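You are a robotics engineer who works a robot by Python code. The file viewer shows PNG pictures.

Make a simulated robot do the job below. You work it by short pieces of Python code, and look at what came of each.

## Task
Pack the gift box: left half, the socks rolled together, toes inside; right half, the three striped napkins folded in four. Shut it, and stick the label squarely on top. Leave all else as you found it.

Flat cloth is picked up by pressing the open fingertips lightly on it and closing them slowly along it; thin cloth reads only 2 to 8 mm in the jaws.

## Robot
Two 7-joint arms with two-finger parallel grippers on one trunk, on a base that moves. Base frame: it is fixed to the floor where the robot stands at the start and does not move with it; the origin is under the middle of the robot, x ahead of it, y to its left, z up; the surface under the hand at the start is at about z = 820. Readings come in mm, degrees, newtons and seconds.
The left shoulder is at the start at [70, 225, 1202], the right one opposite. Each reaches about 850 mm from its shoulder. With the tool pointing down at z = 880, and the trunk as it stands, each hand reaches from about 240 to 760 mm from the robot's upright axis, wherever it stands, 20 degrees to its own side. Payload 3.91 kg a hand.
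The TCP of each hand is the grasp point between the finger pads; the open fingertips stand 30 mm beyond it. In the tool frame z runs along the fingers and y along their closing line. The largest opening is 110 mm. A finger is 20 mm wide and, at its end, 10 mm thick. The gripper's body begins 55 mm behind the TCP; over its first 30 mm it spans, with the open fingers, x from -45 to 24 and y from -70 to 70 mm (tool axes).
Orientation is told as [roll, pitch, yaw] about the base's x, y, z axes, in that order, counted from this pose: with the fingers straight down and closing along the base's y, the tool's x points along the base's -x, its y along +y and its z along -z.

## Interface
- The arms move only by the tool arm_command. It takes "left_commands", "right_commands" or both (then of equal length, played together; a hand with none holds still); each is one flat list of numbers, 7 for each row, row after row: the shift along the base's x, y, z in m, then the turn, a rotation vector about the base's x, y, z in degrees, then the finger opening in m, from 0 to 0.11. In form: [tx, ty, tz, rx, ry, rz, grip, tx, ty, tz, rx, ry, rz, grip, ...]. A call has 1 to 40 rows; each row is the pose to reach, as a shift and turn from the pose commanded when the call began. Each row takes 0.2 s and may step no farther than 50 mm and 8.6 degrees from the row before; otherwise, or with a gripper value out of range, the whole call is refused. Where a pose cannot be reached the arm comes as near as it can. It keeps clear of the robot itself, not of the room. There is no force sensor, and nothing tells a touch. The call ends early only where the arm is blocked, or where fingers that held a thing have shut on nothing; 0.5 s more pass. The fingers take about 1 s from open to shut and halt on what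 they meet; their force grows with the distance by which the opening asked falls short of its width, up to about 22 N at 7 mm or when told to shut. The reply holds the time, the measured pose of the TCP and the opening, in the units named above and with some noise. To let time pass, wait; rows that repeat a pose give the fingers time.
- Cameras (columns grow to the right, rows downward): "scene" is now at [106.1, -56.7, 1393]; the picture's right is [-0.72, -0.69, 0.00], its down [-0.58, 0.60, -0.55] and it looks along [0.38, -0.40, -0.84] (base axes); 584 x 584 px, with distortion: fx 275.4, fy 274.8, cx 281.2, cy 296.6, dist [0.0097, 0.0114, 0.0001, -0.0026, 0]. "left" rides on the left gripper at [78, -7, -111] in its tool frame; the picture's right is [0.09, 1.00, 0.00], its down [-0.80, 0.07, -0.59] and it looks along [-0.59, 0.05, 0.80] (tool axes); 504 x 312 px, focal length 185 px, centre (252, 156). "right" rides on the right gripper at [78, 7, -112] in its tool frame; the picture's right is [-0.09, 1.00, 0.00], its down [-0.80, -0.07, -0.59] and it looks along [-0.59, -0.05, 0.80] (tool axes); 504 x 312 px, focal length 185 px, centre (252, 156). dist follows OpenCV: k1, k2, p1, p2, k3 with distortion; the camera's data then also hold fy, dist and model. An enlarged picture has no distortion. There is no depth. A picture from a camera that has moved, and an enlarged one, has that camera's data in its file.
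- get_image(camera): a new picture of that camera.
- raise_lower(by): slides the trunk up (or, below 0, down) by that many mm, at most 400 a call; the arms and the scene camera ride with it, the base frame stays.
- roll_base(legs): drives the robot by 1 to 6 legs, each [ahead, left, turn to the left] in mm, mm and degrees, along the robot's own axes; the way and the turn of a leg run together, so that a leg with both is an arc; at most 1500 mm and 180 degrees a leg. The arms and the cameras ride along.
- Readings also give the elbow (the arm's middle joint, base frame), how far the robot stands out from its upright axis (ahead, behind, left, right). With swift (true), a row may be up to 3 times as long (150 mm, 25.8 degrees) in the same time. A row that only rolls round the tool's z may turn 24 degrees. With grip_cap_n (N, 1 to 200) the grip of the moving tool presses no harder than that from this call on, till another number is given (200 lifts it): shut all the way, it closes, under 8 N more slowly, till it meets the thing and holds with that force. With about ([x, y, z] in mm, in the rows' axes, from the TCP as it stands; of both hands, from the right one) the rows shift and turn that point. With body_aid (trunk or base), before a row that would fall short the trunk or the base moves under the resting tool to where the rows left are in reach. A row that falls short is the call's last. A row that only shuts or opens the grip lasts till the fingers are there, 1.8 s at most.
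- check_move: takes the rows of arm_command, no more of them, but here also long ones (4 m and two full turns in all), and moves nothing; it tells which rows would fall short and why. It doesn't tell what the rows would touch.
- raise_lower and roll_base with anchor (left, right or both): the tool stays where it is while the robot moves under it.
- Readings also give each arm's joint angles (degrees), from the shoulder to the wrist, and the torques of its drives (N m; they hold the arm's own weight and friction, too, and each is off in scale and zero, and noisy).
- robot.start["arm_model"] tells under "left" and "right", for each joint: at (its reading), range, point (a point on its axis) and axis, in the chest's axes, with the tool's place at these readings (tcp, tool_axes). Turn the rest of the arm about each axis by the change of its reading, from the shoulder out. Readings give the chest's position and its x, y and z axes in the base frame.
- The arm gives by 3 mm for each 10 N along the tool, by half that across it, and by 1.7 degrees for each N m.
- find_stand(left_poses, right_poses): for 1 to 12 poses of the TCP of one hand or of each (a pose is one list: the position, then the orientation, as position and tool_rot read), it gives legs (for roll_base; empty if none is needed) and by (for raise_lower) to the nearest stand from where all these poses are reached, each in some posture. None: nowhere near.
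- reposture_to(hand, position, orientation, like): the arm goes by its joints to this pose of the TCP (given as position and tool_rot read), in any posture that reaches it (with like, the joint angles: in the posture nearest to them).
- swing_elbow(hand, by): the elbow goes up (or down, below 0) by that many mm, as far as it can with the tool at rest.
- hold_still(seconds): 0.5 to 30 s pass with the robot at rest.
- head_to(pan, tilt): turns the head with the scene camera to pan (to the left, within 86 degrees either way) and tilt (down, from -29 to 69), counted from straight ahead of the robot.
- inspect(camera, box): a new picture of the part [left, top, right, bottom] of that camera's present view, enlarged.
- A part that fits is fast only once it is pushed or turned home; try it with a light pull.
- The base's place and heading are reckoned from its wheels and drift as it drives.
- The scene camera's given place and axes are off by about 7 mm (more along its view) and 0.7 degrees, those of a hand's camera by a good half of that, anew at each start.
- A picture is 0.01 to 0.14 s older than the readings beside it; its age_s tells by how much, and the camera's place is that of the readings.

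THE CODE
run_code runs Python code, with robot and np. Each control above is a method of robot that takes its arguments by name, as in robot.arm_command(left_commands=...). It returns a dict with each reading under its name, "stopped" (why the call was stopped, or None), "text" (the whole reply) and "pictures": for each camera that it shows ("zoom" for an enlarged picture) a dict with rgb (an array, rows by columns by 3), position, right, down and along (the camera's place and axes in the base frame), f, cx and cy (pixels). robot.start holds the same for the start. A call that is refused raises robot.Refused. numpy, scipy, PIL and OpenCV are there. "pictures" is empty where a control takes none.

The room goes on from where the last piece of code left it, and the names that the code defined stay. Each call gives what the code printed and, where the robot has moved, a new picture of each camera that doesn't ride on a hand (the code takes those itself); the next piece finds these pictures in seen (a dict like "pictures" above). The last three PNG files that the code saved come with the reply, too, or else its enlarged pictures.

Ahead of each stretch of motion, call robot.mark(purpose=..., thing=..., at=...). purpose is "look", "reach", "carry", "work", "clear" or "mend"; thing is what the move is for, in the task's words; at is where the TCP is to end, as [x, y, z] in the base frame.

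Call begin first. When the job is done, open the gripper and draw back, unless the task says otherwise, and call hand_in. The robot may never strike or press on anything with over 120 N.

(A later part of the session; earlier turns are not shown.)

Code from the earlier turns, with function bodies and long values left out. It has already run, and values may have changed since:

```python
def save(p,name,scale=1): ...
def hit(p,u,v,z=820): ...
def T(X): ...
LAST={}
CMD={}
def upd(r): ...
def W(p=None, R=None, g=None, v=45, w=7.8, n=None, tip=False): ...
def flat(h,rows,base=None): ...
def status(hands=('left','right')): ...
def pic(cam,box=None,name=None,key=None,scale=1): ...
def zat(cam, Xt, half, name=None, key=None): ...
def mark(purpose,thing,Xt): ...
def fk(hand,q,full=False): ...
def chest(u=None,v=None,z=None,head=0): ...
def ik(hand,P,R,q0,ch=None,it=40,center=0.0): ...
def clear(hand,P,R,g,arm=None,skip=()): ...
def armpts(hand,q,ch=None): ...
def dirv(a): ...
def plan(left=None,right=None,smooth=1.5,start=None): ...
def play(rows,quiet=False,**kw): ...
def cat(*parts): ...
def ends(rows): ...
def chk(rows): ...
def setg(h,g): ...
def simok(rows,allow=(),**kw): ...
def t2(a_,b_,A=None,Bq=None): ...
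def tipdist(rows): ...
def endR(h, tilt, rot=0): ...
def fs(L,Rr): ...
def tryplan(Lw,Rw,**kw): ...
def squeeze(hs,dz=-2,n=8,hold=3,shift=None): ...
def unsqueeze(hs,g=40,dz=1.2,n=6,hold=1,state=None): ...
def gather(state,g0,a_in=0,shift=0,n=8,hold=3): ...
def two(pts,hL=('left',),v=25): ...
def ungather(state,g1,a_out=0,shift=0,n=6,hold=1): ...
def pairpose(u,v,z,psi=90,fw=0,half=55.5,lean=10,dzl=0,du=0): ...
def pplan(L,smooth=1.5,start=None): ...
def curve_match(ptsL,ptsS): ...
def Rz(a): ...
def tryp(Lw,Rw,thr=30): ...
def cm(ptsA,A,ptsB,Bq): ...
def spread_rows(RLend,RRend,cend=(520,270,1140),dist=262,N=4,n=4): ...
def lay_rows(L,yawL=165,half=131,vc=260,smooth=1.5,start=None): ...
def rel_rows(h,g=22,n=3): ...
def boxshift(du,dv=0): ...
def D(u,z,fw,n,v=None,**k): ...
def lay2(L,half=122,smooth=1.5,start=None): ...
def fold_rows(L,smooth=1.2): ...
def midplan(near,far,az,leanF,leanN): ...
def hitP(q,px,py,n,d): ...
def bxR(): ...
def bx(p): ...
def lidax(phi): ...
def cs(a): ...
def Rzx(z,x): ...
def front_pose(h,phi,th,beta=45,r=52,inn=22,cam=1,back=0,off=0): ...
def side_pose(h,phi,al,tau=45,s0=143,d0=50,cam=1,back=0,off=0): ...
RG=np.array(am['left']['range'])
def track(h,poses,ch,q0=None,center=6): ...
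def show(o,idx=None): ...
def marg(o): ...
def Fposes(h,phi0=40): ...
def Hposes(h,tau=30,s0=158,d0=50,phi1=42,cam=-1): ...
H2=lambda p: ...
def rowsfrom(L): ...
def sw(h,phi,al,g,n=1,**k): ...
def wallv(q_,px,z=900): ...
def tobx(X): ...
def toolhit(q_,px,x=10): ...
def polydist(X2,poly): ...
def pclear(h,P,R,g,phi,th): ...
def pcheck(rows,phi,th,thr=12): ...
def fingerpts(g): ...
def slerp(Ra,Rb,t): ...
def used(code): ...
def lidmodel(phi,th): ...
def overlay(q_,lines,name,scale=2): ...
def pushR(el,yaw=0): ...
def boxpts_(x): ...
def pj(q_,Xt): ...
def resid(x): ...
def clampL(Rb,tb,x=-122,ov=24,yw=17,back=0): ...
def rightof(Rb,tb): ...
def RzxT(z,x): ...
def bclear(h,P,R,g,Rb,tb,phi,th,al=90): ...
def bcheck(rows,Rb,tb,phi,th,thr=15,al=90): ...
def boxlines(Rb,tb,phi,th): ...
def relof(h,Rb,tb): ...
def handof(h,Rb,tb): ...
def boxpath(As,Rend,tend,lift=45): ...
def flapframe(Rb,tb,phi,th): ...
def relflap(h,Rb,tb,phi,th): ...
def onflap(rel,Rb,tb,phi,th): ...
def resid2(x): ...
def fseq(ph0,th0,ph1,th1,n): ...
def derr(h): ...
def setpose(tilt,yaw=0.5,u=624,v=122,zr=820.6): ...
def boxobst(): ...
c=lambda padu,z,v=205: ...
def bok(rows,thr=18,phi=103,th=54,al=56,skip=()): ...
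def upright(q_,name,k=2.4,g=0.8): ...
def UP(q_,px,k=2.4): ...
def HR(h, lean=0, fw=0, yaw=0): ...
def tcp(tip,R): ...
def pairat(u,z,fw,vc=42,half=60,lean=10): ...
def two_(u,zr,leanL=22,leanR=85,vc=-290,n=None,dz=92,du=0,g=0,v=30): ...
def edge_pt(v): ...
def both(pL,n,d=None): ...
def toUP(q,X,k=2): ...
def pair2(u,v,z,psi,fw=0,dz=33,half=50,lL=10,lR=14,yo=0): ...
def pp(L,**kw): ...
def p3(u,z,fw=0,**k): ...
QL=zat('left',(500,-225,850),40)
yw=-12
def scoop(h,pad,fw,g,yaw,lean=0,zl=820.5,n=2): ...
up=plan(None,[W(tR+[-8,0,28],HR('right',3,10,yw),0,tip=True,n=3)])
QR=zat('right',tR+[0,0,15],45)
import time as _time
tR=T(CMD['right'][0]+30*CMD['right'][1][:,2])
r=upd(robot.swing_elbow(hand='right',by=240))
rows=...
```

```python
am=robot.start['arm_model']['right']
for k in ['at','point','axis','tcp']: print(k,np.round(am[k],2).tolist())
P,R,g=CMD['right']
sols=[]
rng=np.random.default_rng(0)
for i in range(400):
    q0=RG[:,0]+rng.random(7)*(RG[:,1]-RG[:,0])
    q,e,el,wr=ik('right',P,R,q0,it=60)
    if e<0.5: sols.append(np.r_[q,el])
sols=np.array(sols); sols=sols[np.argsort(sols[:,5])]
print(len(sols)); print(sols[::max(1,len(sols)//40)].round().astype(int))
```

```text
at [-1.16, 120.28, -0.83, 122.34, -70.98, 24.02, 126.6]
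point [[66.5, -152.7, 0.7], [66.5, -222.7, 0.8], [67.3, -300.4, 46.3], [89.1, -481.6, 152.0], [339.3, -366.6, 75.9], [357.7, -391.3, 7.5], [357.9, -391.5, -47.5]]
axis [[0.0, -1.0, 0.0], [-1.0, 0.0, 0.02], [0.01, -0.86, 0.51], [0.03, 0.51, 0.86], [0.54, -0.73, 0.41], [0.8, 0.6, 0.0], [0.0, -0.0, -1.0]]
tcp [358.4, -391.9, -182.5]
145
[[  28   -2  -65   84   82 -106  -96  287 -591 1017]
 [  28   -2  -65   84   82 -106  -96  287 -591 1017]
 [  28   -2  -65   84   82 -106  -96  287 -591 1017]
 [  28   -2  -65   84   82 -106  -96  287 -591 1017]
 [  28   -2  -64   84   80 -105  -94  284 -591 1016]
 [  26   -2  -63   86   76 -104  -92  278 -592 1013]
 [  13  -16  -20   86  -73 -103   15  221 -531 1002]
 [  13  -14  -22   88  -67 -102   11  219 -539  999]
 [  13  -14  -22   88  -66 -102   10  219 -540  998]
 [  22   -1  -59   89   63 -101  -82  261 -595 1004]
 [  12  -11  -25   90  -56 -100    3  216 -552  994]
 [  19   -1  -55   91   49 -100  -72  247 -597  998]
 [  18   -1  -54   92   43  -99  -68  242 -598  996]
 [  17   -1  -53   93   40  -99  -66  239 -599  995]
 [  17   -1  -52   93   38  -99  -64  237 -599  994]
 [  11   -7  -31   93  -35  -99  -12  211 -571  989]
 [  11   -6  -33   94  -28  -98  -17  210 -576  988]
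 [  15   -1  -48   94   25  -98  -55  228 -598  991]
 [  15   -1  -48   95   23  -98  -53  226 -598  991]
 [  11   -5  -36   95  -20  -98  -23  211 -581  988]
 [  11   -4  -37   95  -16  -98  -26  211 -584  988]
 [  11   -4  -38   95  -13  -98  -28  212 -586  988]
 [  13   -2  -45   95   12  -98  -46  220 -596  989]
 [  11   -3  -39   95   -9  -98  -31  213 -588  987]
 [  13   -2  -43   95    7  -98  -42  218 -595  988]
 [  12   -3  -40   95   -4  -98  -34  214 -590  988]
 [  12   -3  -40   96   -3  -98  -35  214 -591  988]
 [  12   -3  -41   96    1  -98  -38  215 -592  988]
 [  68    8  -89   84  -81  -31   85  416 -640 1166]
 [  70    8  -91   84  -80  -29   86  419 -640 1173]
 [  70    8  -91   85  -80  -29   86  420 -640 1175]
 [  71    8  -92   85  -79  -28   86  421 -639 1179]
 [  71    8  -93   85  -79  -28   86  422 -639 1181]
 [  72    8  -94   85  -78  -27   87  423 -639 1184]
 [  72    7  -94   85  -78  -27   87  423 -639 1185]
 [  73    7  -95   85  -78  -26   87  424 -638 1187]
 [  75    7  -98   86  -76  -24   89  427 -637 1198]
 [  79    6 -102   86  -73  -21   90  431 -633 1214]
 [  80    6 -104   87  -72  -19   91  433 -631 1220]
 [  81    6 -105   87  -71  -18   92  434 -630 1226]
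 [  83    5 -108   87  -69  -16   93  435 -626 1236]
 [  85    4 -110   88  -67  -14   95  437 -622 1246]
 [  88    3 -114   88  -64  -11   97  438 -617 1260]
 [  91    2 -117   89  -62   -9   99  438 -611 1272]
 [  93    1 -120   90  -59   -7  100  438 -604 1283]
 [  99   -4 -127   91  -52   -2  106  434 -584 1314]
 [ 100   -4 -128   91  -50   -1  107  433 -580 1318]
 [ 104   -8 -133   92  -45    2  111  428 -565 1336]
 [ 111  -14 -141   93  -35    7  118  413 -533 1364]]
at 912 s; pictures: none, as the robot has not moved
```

```python
def test_(ws):
    rows=plan(None,ws); N=len(rows['right'])
    t=robot.check_move(right_commands=flat('right',rows['right'][:40]))['text']
    return N,t[:150]
for ln,fw in [(25,45),(40,20),(40,0),(15,60),(30,35),(50,30)]:
    ws=[W((520,-348,900),HR('right',ln*.6,fw*.6+4,-10),0,tip=True,w=8),W((530,-345,950),HR('right',ln,fw,-8),0,tip=True,w=8),W((540,-345,1020),HR('right',ln*.5,fw*.3,-4),0,tip=True,w=8),W((535,-375,1075),HR('right',0,0,0),0,tip=True,w=8)]
    print(ln,fw,test_(ws))
q0=np.array(LAST['right_joint angles']); q1=np.array([85,4,-110,88,-67,-14,95.])
cp,ca=chest()
for qa in (q0,np.array([12,-3,-40,96,-3,-98,-35.])):
  for f in np.linspace(0,1,7):
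    p,Rt=fk('right',qa*(1-f)+q1*f)[:2]; print(np.round(T(ca@p+cp)),np.round(T(ca@Rt[:,2]),2),np.round(T(ca@Rt[:,0]),2))
```

```text
25 45 (14, 'right hand would fall short: row 11, 12, 13, 14 (row 11: joint 6 at its end (1 is at the shoulder); short by 5.0 mm and 2.0 degrees; another posture o')
40 20 (13, "right hand would fall short: row 4, 5, 6, 7, 9, 10, 11, 12, 13 (row 4: the arm would meet the robot's body; short by 17.0 mm and 8.0 degrees; another ")
40 0 (12, "right hand would fall short: row 3, 4, 5, 6, 7, 8, 9, 10, 11, 12 (row 3: the arm would meet the robot's body; short by 4.0 mm and 2.0 degrees; another")
15 60 (16, 'right hand would fall short: row 13, 14, 15, 16 (row 13: joint 6 at its end (1 is at the shoulder); short by 5.0 mm and 2.0 degrees; another posture o')
30 35 (13, 'right hand would fall short: row 10, 11, 12, 13 (row 10: joint 6 at its end (1 is at the shoulder); short by 7.0 mm and 2.0 degrees; another posture o')
50 30 (16, "right hand would fall short: row 5 (row 5: the arm would meet the robot's body; short by 6.0 mm and 4.0 degrees; another posture of the arm reaches th")
[ 507. -351.  883.] [ 0.18  0.01 -0.98] [-0.19 -0.98 -0.05]
[ 583. -314.  948.] [ 0.58 -0.05 -0.81] [-0.18 -0.98 -0.06]
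[ 612. -239. 1005.] [ 0.81  0.14 -0.56] [ 0.01 -0.97 -0.23]
[ 589. -167. 1016.] [ 0.78  0.43 -0.45] [ 0.28 -0.89 -0.37]
[ 544. -150.  971.] [ 0.57  0.59 -0.58] [ 0.38 -0.81 -0.45]
[ 512. -215.  906.] [ 0.34  0.44 -0.83] [ 0.2  -0.9  -0.39]
[ 505. -350.  880.] [ 0.17  0.02 -0.98] [-0.2  -0.98 -0.05]
[ 513. -355.  886.] [ 0.19  0.02 -0.98] [-0.21 -0.98 -0.06]
[ 548. -268.  948.] [ 0.49  0.18 -0.85] [-0.09 -0.96 -0.26]
[ 537. -193.  985.] [ 0.57  0.39 -0.72] [ 0.09 -0.9  -0.42]
[ 502. -154.  980.] [ 0.49  0.54 -0.68] [ 0.23 -0.84 -0.5 ]
[ 475. -168.  941.] [ 0.35  0.53 -0.77] [ 0.24 -0.85 -0.48]
[ 476. -237.  896.] [ 0.24  0.34 -0.91] [ 0.1  -0.94 -0.33]
[ 505. -350.  880.] [ 0.17  0.02 -0.98] [-0.2  -0.98 -0.05]
at 912 s; pictures: scene
```

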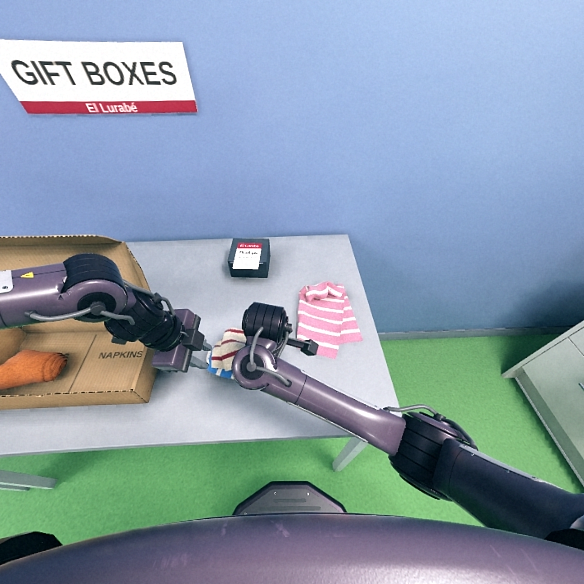

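```python
good=[]
for ln,fw,uu in [(50,36,530),(48,40,530),(45,40,545),(50,30,560),(55,40,545),(42,36,550),(50,45,540)]:
    ws=[W((522,-348,900),HR('right',ln*.45,fw*.7+4,-10),0,tip=True,w=8),W((uu,-345,950),HR('right',ln,fw,-8),0,tip=True,w=8),W((545,-345,1020),HR('right',ln*.6,fw*.2,-4),0,tip=True,w=8),W((535,-375,1075),HR('right',0,0,0),0,tip=True,w=8)]
    r=test_(ws); print(ln,fw,uu,r)
    if 'every row' in r[1]: good.append(ws)
```

```text
50 36 530 (17, 'every row is in reach')
48 40 530 (18, 'every row is in reach')
45 40 545 (17, 'every row is in reach')
50 30 560 (16, "right hand would fall short: row 6 (row 6: the arm would meet the robot's body; short by 7.0 mm and 3.0 degrees; another posture of the arm reaches th")
55 40 545 (19, 'every row is in reach')
42 36 550 (16, 'every row is in reach')
50 45 540 (19, 'every row is in reach')
at 912 s; pictures: scene
```

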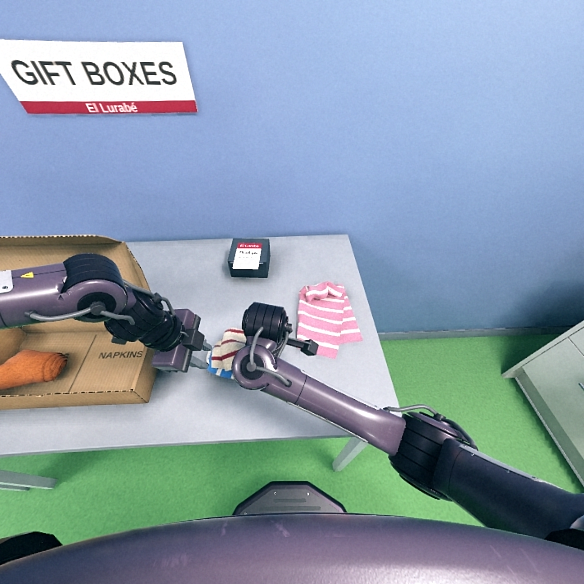

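```python
mark('mend','cream napkin',(535,-375,1105))
rows=plan([W((480,-200,960),HR('left',14,5,-3),50,tip=True,n=6),W((470,-195,1020),HR('left',16,0,0),70,tip=True,n=7)],good[2])
for P,R,g in rows['right']:
    c=clear('right',P,R,g,armpts('right',np.array(LAST['right_joint angles']))); m=min((round(v),k) for k,v in c.items() if k[0] in('finger','body','cam'))
    if m[0]<35: print(m)
bok(rows); print(chk(rows)); play(rows)
QS=zat('scene',(530,-340,950),170,'s1.png')
QL=pic('left'); upright(QL,'l1.png')
QR=pic('right'); upright(QR,'r1.png')
```

```text
(34, ('finger', 'table'))
True
t 921.9 rows 23
left T [ 469.7 -187.4 1048.9] tip [ 469.6 -195.8 1020.1] err [-0.3 -0.6  0.1] aerr 0.5 open 69.8 q [ 115   66 -113  124  -71   17   59] elb [ 267   95 1328]
right T [ 534.8 -374.5 1105.6] tip [ 535.  -374.5 1075.6] err [-0.2  0.5  0.6] aerr 0.6 open 3.7 q [ 120    6 -109   90  -74   29   82] elb [ 400 -636 1420]
at 922 s; pictures: scene, s1.png, l1.png, r1.png
```

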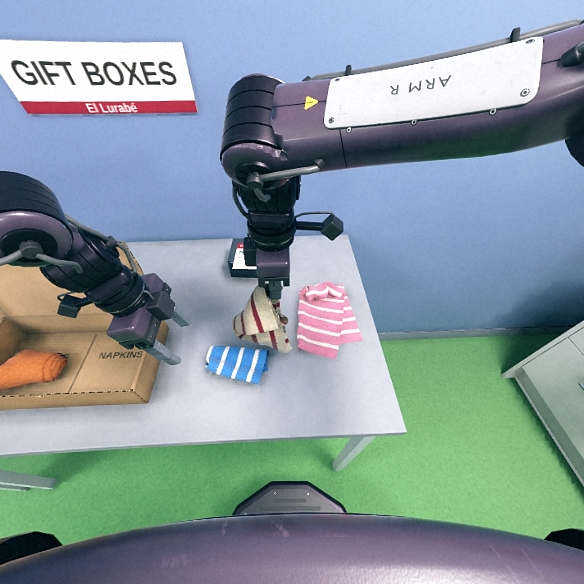

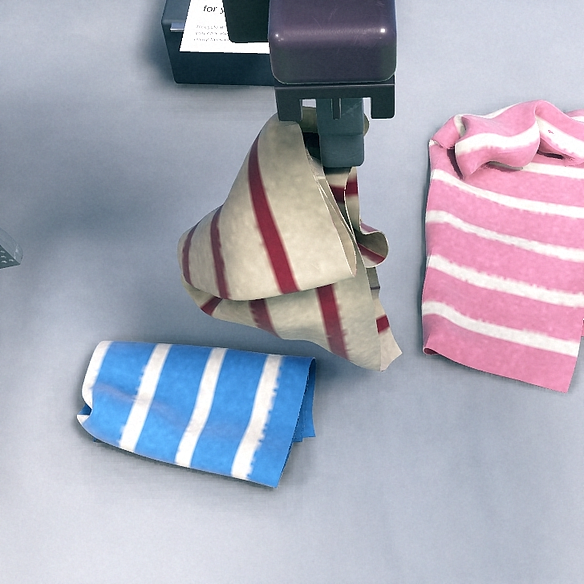

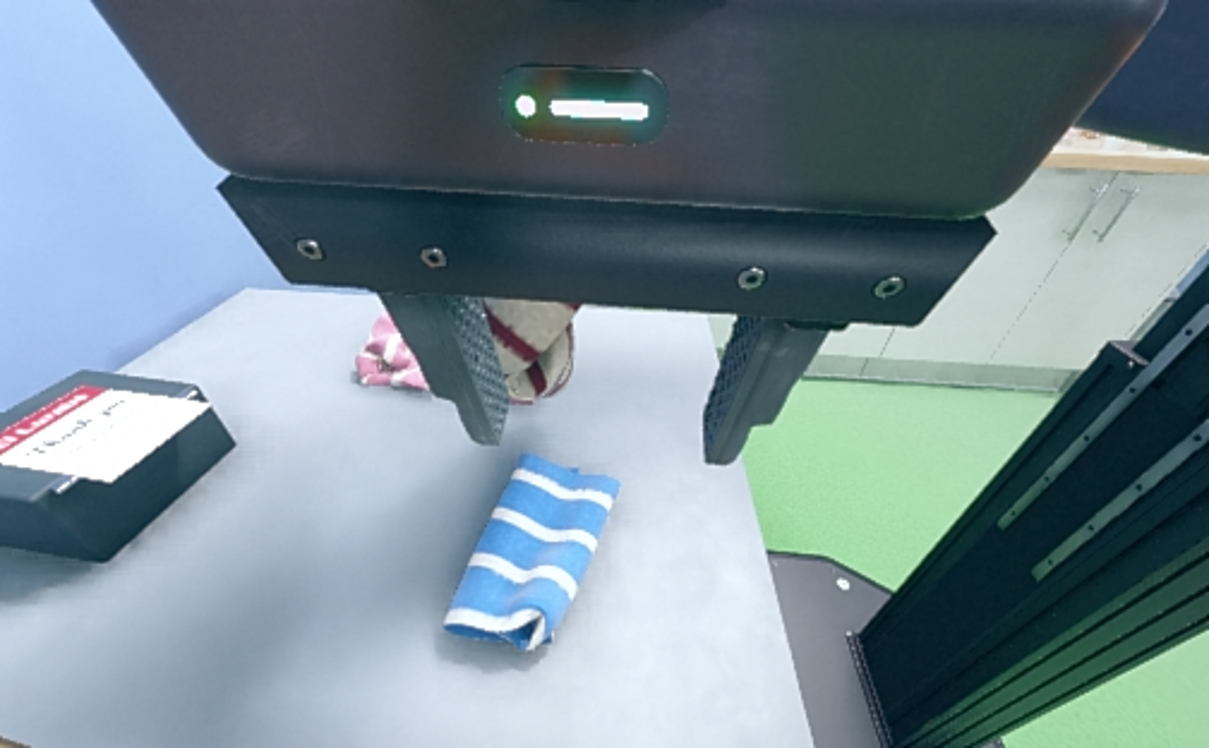

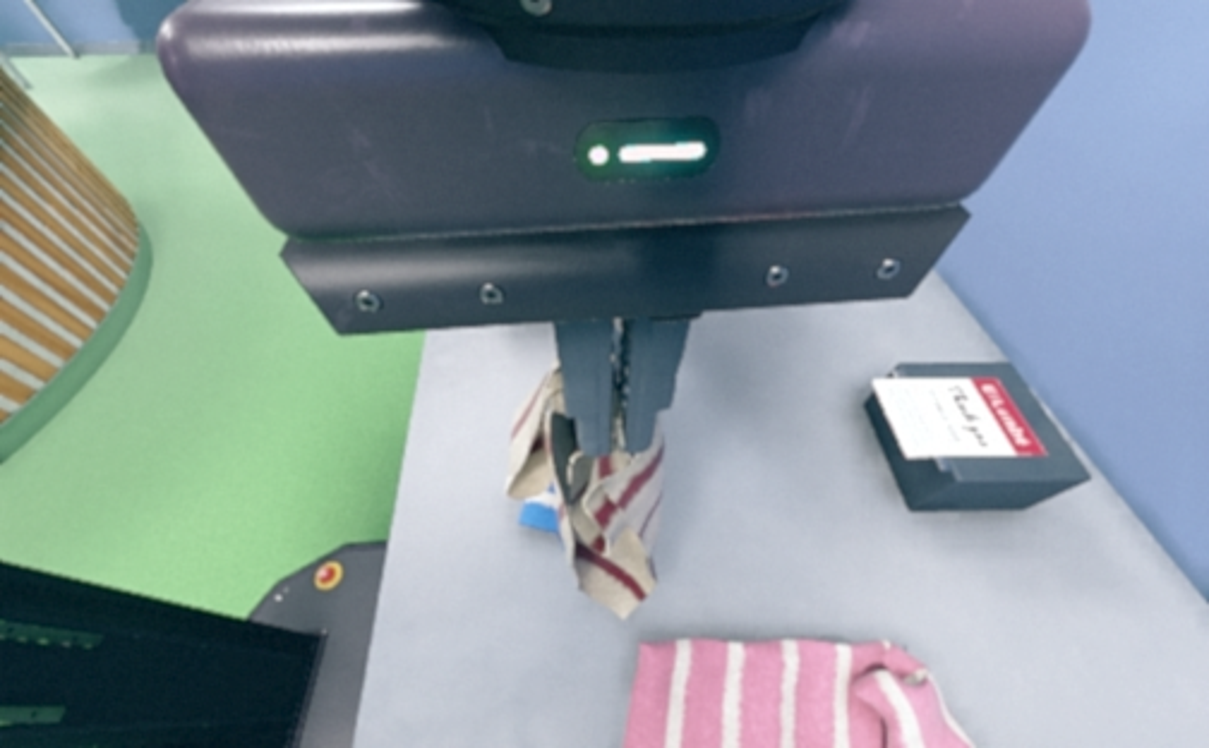

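```python
QS=zat('scene',(535,-375,980),100); save(QS,'s1.png',2)
QR=zat('right',(535,-385,980),60); upright(QR,'r1.png',k=2.2)
QB=zat('scene',(520,-265,835),90); save(QB,'s2.png',2)
```

```text
at 922 s; pictures: s1.png, r1.png, s2.png
```

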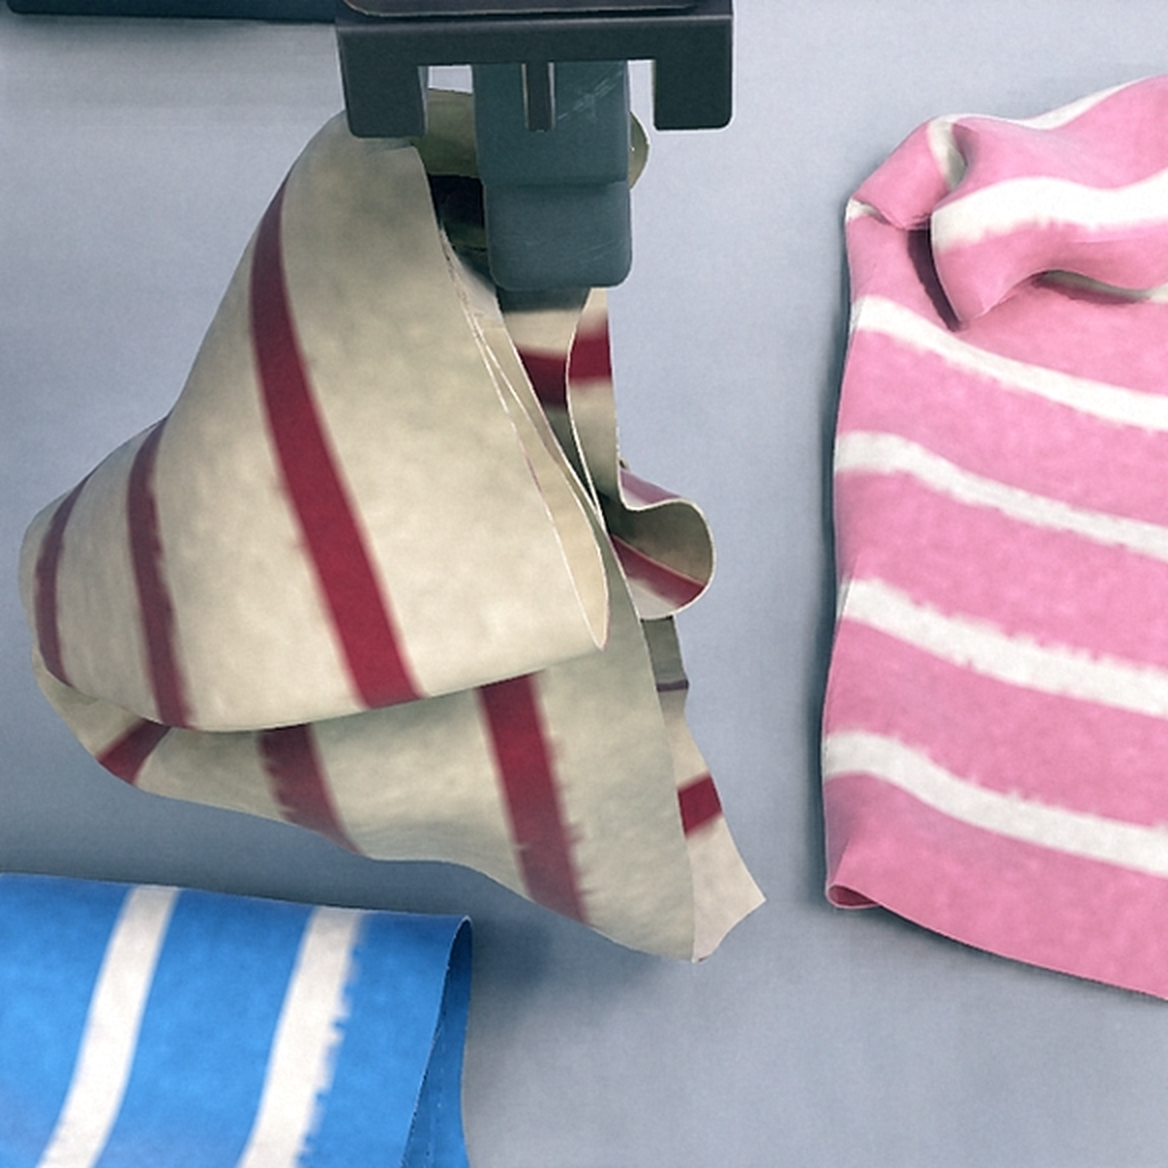

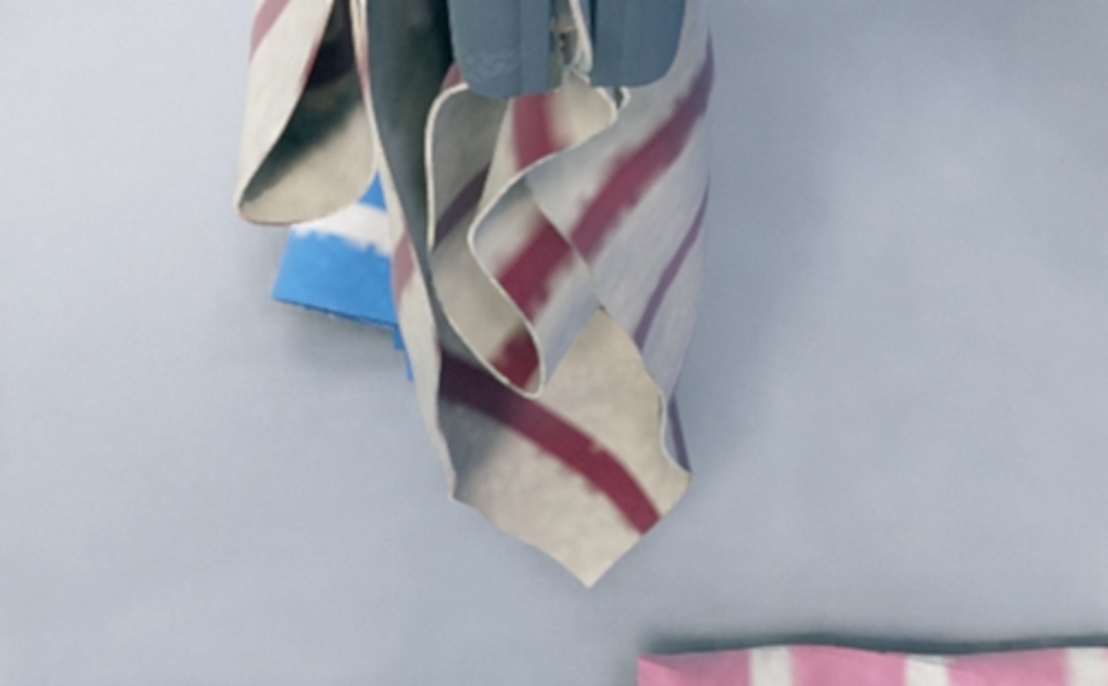

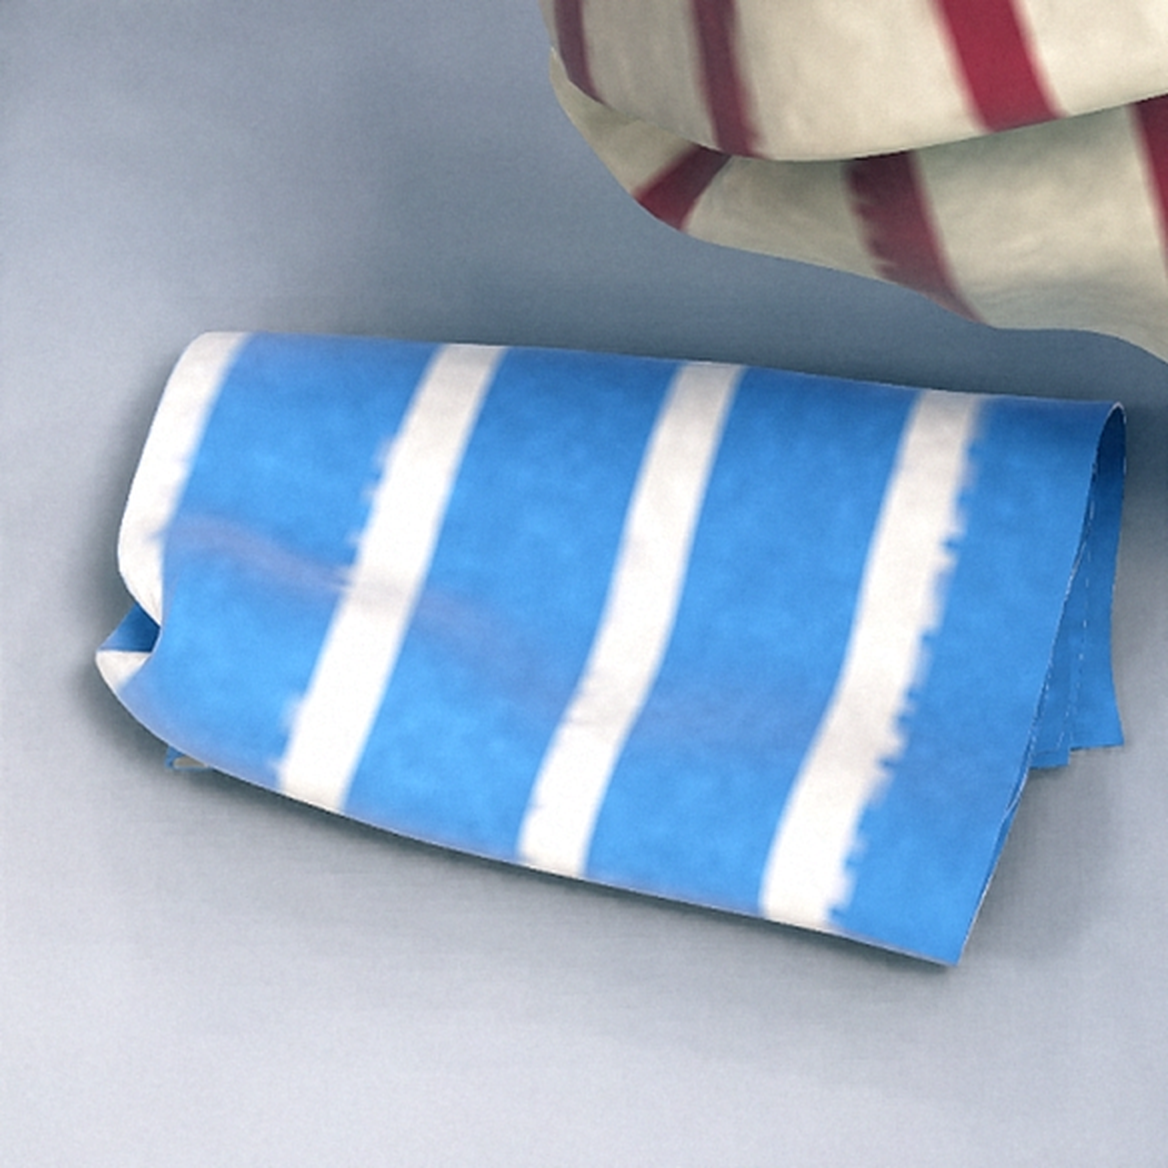

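```python
print(t2(UP(QR,(589,587),2.2),H2((765,900)),QR,QS), t2(UP(QR,(453,497),2.2),H2((695,960)),QR,QS))
mark('mend','cream napkin',(435,-425,865))
ws=[W((455,-540,1070),HR('right',4,0,-45),0,tip=True,n=6),W((440,-590,1030),HR('right',4,0,-75),0,tip=True,n=4),W((438,-560,985),HR('right',0,-4,-78),0,tip=True,n=3),W((438,-480,905),HR('right',0,-15,-78),0,tip=True,n=4),W((438,-420,838),HR('right',0,-28,-78),0,tip=True,n=4)]
rows=plan(None,ws); simok(rows)
```

```text
(array([ 544.4, -407.9,  850. ]), [1.0, 1.0]) (array([ 513.1, -392.3,  884.9]), [1.6, 1.6])
right rows 23 ikerr 0.0 qmin [  68    8 -119   93  -74   -3   86] qmax [129  53 -99 132 -50  30 154] 
   near {('finger', 'table'): (15, 22)}
at 922 s; pictures: scene
```

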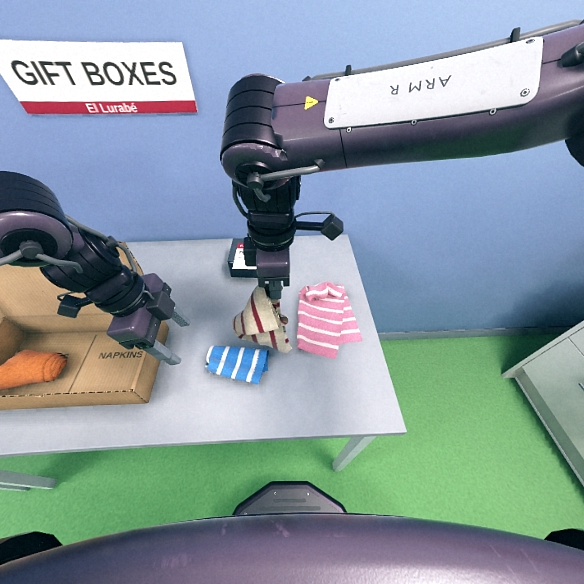

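```python
ws=[W((440,-530,1075),HR('right',4,0,-45),0,tip=True,n=6),W((418,-585,1040),HR('right',4,0,-75),0,tip=True,n=4),W((416,-555,990),HR('right',0,5,-80),0,tip=True,n=3),W((416,-475,905),HR('right',0,15,-80),0,tip=True,n=4),W((416,-412,838),HR('right',0,28,-80),0,tip=True,n=4)]
rows=plan(None,ws); simok(rows); print(tipdist({**rows,'left':[CMD['left']]*len(rows['right'])}))
mark('mend','cream napkin',(414,-398,865))
play(rows)
QR=pic('right'); upright(QR,'r1.png')
```

```text
right rows 23 ikerr 32.7 qmin [  88  -18 -126   79  -82   -2   86] qmax [ 130   53 -108  137  -69   30  170] 
   near {('finger', 'table'): (15, 22)}
23 right hand would fall short: row 16, 17, 18, 19, 20, 21, 22, 23 (row 16: joint 5, 7 at its end (1 is at the shoulder); short by 10.0 mm and 1.0 degrees; the last pose is in reach with the trunk moved by 50.0 mm; with body_aid the robot looks for a place from which the rows are in reach)
Traceback (most recent call last):
  File "code387", line 3, in <module>
    rows=plan(None,ws); simok(rows); print(tipdist({**rows,'left':[CMD['left']]*len(rows['right'])}))
                        ~~~~~^^^^^^
  File "code73", line 9, in simok
    if not chk(rows): raise RuntimeError('reach')
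                      ^^^^^^^^^^^^^^^^^^^^^^^^^^^
RuntimeError: reach
at 922 s; pictures: scene
```

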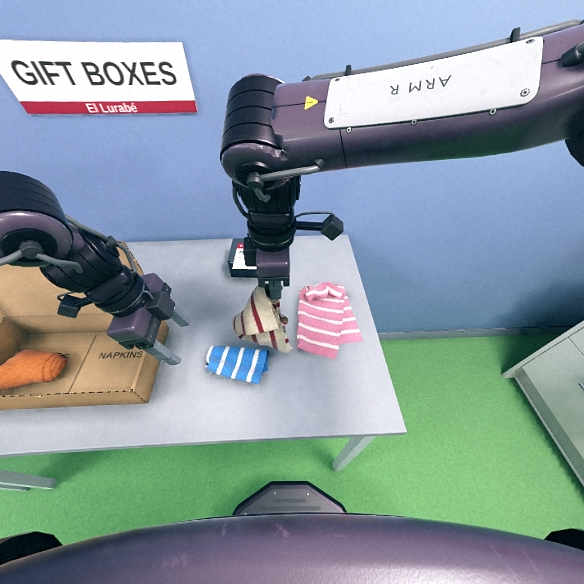

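```python
ws=[W((440,-530,1075),HR('right',4,0,-45),0,tip=True,n=6),W((420,-585,1040),HR('right',4,0,-65),0,tip=True,n=4),W((418,-555,990),HR('right',0,0,-66),0,tip=True,n=3),W((418,-475,905),HR('right',0,0,-66),0,tip=True,n=4),W((418,-412,832),HR('right',0,4,-66),0,tip=True,n=4)]
rows=plan(None,ws); simok(rows)
mark('mend','cream napkin',(417,-410,862))
play(rows)
QR=pic('right'); upright(QR,'r1.png')
```

```text
right rows 23 ikerr 0.0 qmin [  83    8 -119   93  -74  -13   86] qmax [ 130   54 -112  136  -68   30  158] 
   near {('finger', 'table'): (13, 22)}
t 927.1 rows 23
right T [ 415.9 -410.   862.5] tip [ 416.8 -411.9  832.6] err [-1.3  0.1  0.6] aerr 0.5 open 3.4 q [  88    8 -118  104  -67  -10  161] elb [ 436 -645 1259]
at 927 s; pictures: scene, r1.png
```

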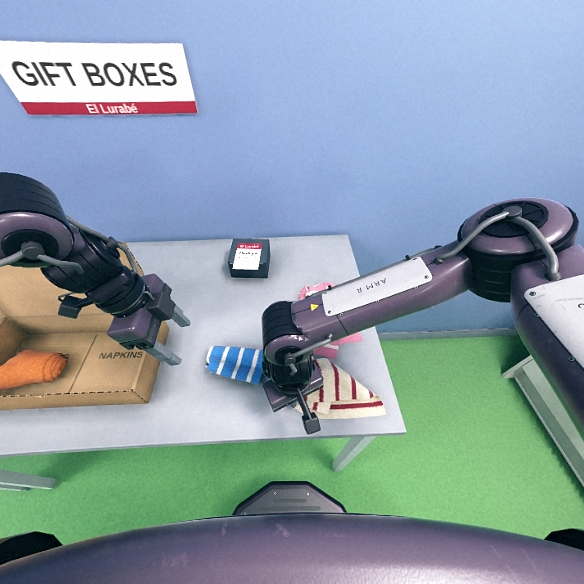

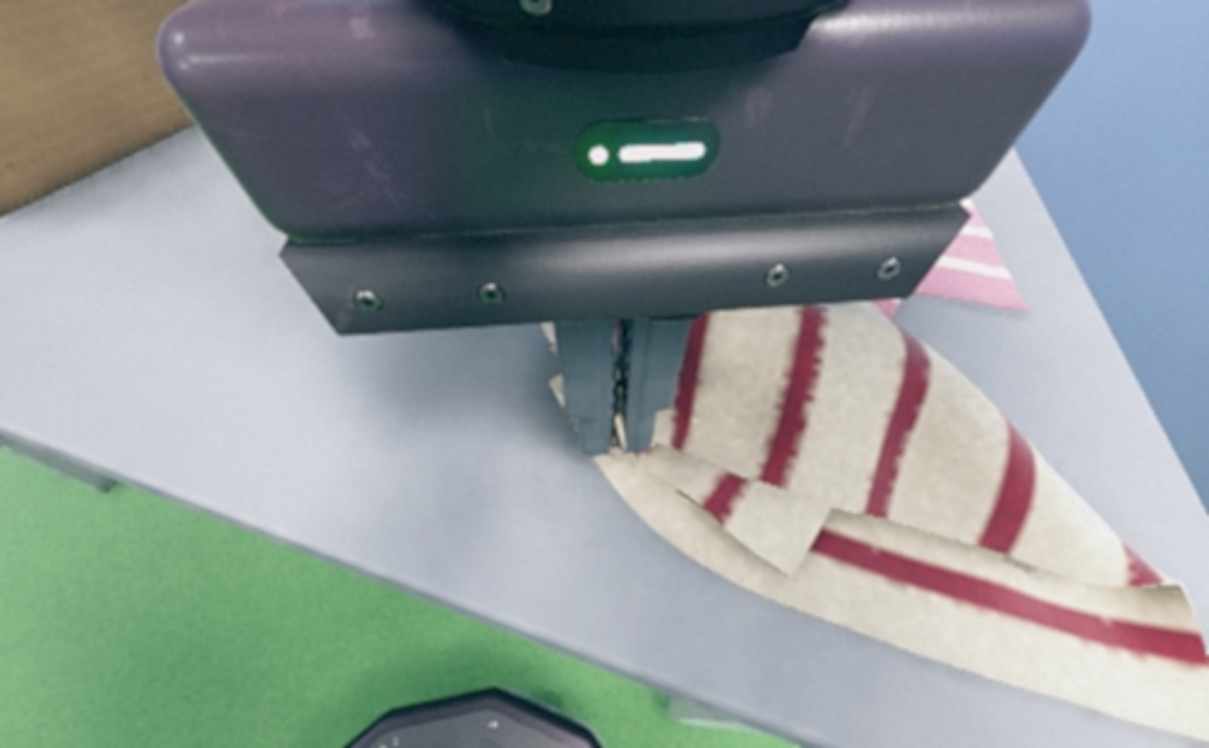

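```python
mark('clear','cream napkin',(420,-400,920))
r1={'right':ungather(CMD['right'],36,114,14,n=3,hold=1)}
yw=-15; dS=dirv(yw); dA=dirv(yw+90)
fR=np.array([461,-325,0])+17*dA     # front of the loop, at the right grip
def scoopP(h,pad,padz,fw,g,yaw,lean=0,n=2):
    R=HR(h,lean,fw,yaw); f=np.radians(fw); y=np.cos(f)*dirv(yaw)+np.array([0,0,np.sin(f)])
    return W(np.array([pad[0],pad[1],padz])+g/2*y,R,g,tip=True,n=n)
r2=plan([W((500,-205,940),HR('left',12,0,-8),44,tip=True,n=12)],[W((420,-395,880),HR('right',0,4,-62),38,tip=True,n=3),W((445,-335,895),HR('right',12,15,-35),44,tip=True,n=5),scoopP('right',fR-12*dS,845,26,46,yw,lean=12,n=4)],start=ends(r1))
rows=cat(r1,r2); print(tipdist(rows)); simok(rows); bok(rows)
```

```text
[292, 290, 287, 284, 281, 275, 268, 261, 255, 248, 243, 237, 232, 227, 222, 218, 213, 202, 190, 177, 163, 151, 145, 141, 139, 138, 138]
right rows 27 ikerr 0.0 qmin [  82   -5 -117   99  -74  -38  114] qmax [  95   10 -111  106  -66   -7  159] 
   near {('finger', 'table'): (12, 1)}
left rows 27 ikerr 0.0 qmin [  98   55 -113  111  -71    8   48] qmax [ 114   66 -109  123  -67   17   59] 
   near {}
at 927 s; pictures: scene
```

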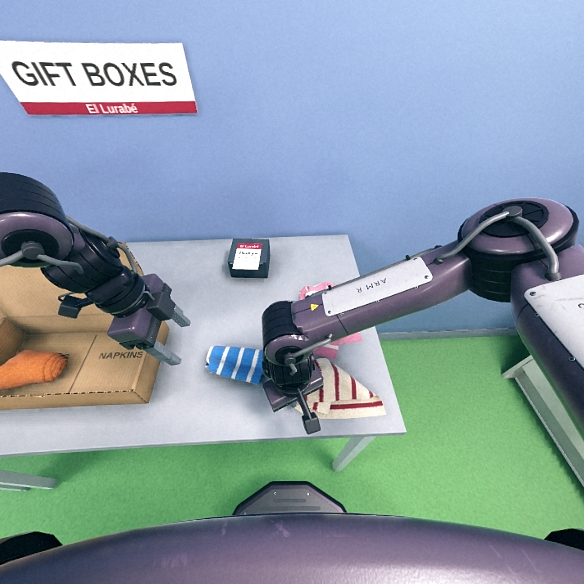

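```python
mark('clear','cream napkin',(412,-398,862)); play(r1,quiet=True)
mark('reach','blue napkin',(455,-315,880)); play(r2)
QR=zat('right',(490,-315,835),50); upright(QR,'r1.png',k=2.2)
QL=zat('left',(520,-215,835),60); upright(QL,'l1.png',k=2.2)
QS=zat('scene',(430,-500,830),140,'s1.png')
```

```text
t 938.2 rows 23
left T [ 500.7 -199.4  969.4] tip [ 499.8 -205.7  940.1] err [-0.1 -0.6  0.1] aerr 0.4 open 45.9 q [ 106   54 -119  113  -62   10   50] elb [ 325   61 1320]
right T [ 459.  -313.4  881.5] tip [ 473.  -310.7  855.1] err [-0.8  0.2  0. ] aerr 0.2 open 45.6 q [  93  -10 -122  101  -61  -31  121] elb [ 430 -558 1281]
at 938 s; pictures: scene, r1.png, l1.png, s1.png
```

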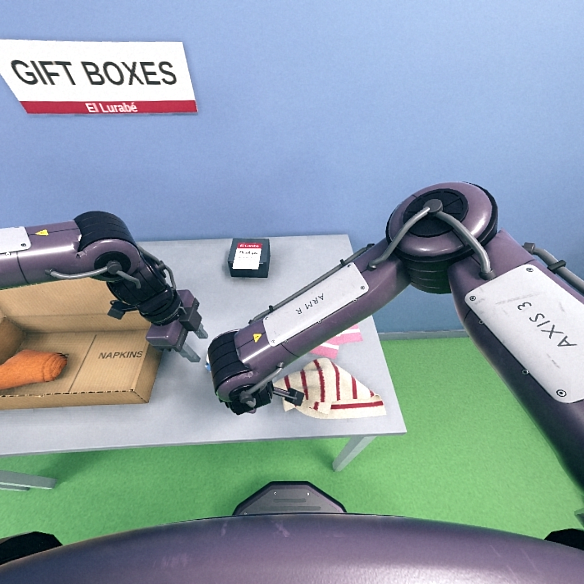

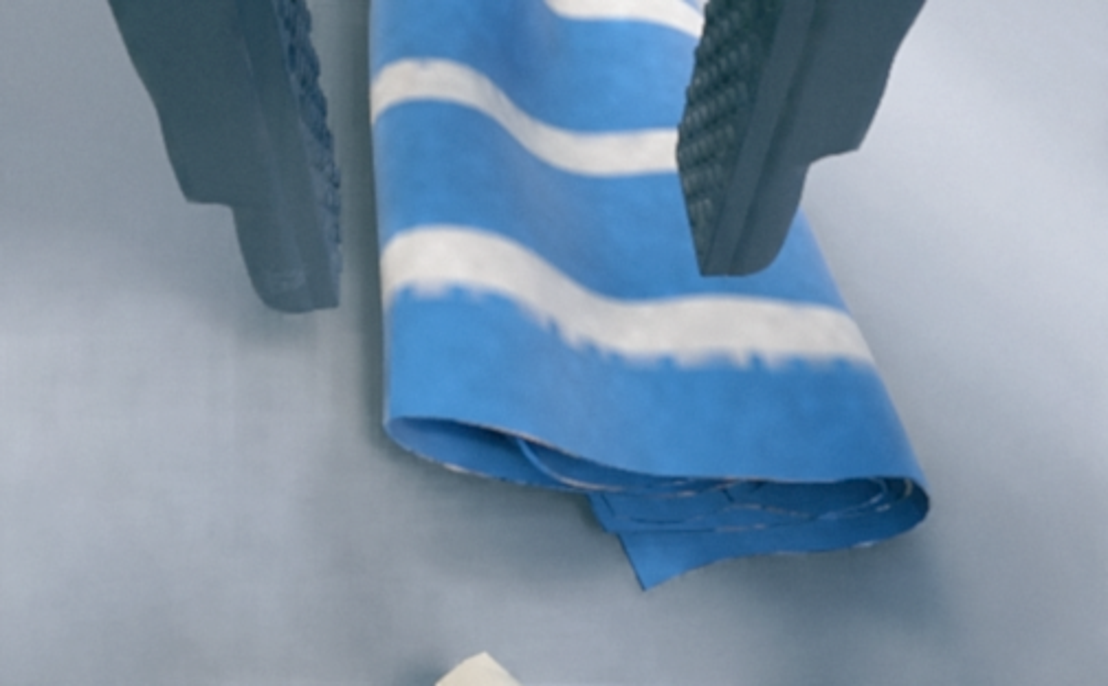

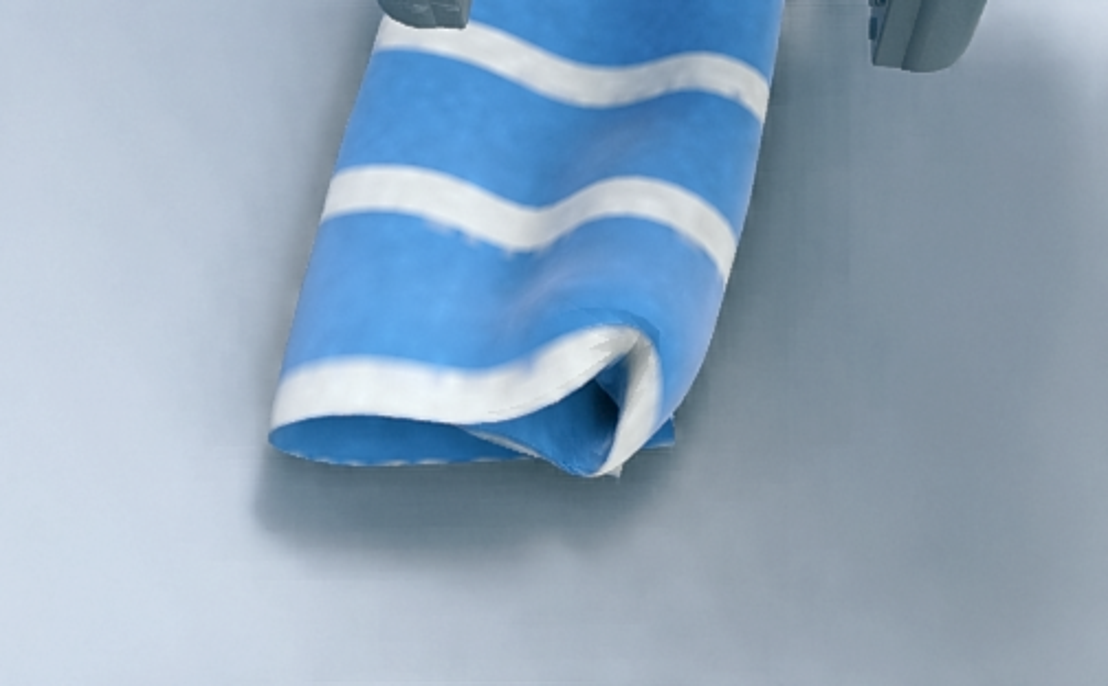

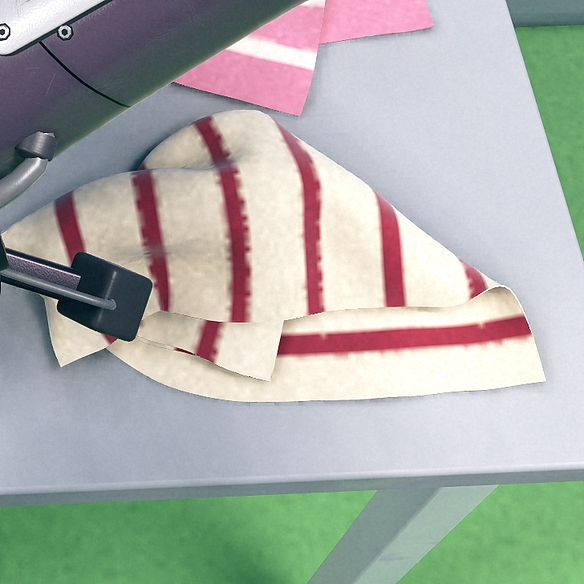

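```python
for nm,p,z in [('farL',(210,335),836),('farM',(700,365),834),('farR',(1122,405),832),('frontR',(955,963),834),('frontM',(555,868),833),('frontL',(310,803),834),('endR',(1124,745),821),('endL',(168,768),822),('cornerL',(98,657),830)]: print(nm,T(hit(QB,*H2(p),z)).round())
print(t2(UP(QR,(386,428),2.2),H2((955,963)),QR,QB),t2(UP(QR,(930,505),2.2),H2((1124,412)),QR,QB),t2(UP(QL,(270,436),2.2),H2((205,336)),QL,QB))
```

```text
farL [ 565. -201.  836.]
farM [ 559. -280.  834.]
farR [ 551. -348.  832.]
frontR [ 459. -325.  834.]
frontM [ 475. -265.  833.]
frontL [ 486. -227.  834.]
endR [ 499. -349.  821.]
endL [ 497. -202.  822.]
cornerL [ 512. -190.  830.]
(array([ 460.4, -325. ,  832.1]), [0.2, 0.2]) (array([ 547.6, -347.5,  835.1]), [1.1, 1.1]) (array([ 565.9, -200.2,  834.4]), [0.5, 0.5])
at 938 s; pictures: none, as the robot has not moved
```

```python
fM=np.array([472,-276,0.]); yw=-13; dS=dirv(yw)
mark('mend','blue napkin',(475,-280,862))
r1=plan([W((500,-185,990),HR('left',14,0,-4),44,tip=True,n=8)],[scoopP('right',fM-12*dS,843,28,40,yw,lean=8,n=3),scoop('right',fM-9*dS,30,38,yw,lean=8,zl=821,n=3),scoop('right',fM+10*dS,32,38,yw,lean=8,zl=821,n=3)],smooth=0.7)
print(tipdist(r1)); simok(r1,allow=('table',)); bok(r1); play(r1)
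QR=zat('right',(490,-290,835),50); upright(QR,'r1.png',k=2.2)
```

```text
[140, 143, 146, 149, 153, 157, 161, 165, 169, 174, 179, 182, 182, 182, 182]
left rows 15 ikerr 0.0 qmin [ 104   55 -116  112  -71   10   50] qmax [ 108   61 -111  114  -64   14   50] 
   near {}
right rows 15 ikerr 0.0 qmin [  71  -11 -119   84  -74  -50  103] qmax [  89   -7 -108   99  -64  -34  118] 
   near {('finger', 'table'): (1, 13)}
t 941.6 rows 15
left T [ 500.5 -178.3 1018.9] tip [ 499.9 -185.6  989.8] err [-0.  -0.6 -0.2] aerr 0.1 open 45.9 q [ 112   61 -116  115  -68   15   51] elb [ 295   80 1329]
right T [ 480.6 -282.2  861.5] tip [ 496.9 -281.7  836.3] err [-0.6  0.2  0.3] aerr 0.5 open 37.5 q [  80  -14 -117   85  -70  -41  111] elb [ 418 -536 1218]
at 942 s; pictures: scene, r1.png
```

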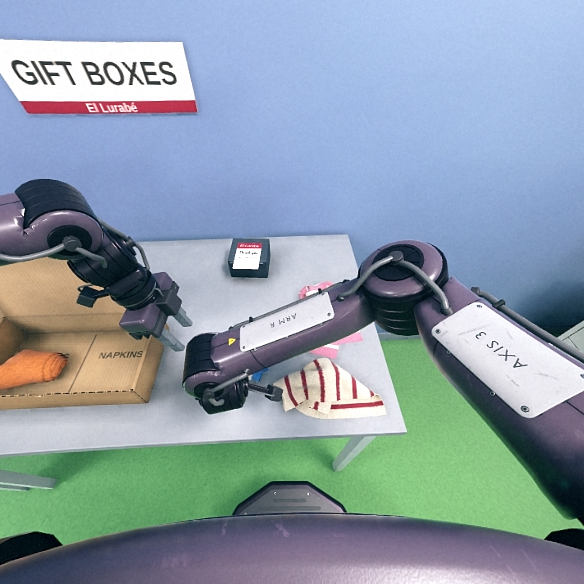

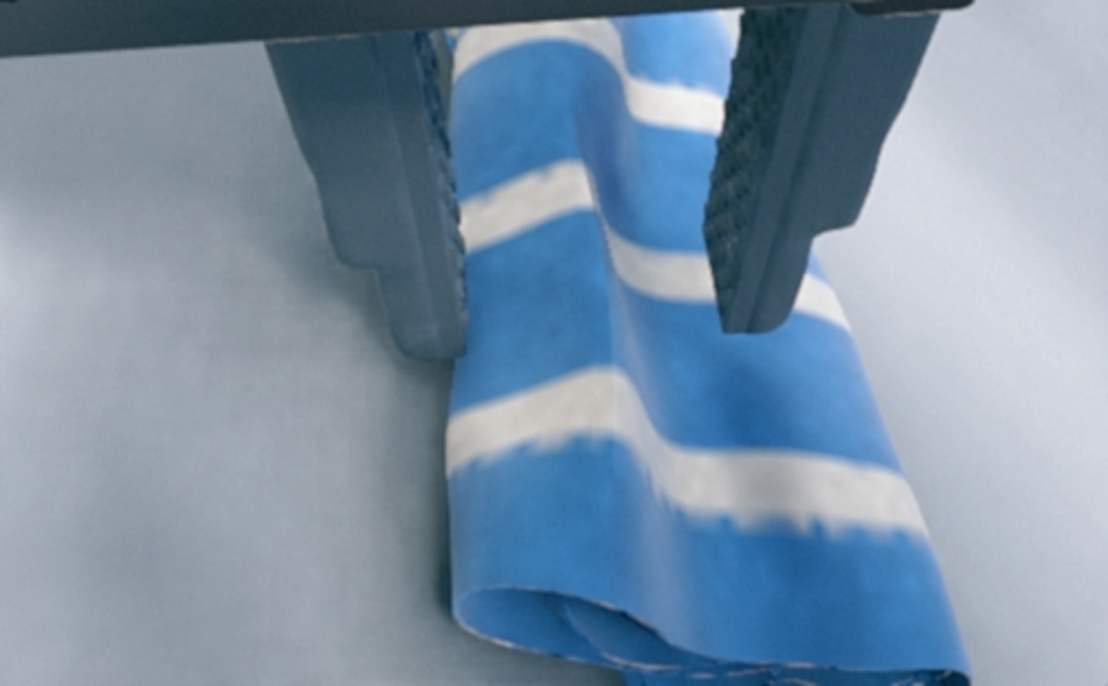

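```python
a=scoopP('right',fM+15*dS,828,30,0,yw,lean=8,n=5)
r1=plan(None,[a,W(n=3)],smooth=0.5); play(r1); setg('right',0)
r2=plan(None,[W((497,-280,862),HR('right',8,22,-10),0,tip=True,n=3),W((530,-279,893),HR('right',8,8,-7),0,tip=True,n=3),W((562,-279,900),HR('right',8,0,-5),0,tip=True,n=2)])
simok(r2); play(r2)
QR=zat('right',(545,-300,850),70); upright(QR,'r1.png',k=2.2)
QL=zat('left',(545,-230,850),80); upright(QL,'l1.png',k=2.2)
```

```text
t 943.4 rows 9
right T [ 470.6 -279.9  854.5] tip [ 486.1 -279.1  828.8] err [-0.6  0.2  0.8] aerr 0.4 open 2.8 q [  79  -13 -116   85  -69  -40  111] elb [ 418 -537 1213]
right rows 10 ikerr 0.0 qmin [  77  -11 -113   64  -70  -41   76] qmax [  87   -2 -102   87  -68    6  107] 
   near {('finger', 'table'): (8, 0)}
t 945.9 rows 10
right T [ 560.7 -283.   930.3] tip [ 561.2 -278.8  900.6] err [-0.9  0.1  0.6] aerr 0.3 open 2.5 q [  87   -5 -103   65  -69    4   76] elb [ 433 -575 1256]
at 946 s; pictures: scene, r1.png, l1.png
```

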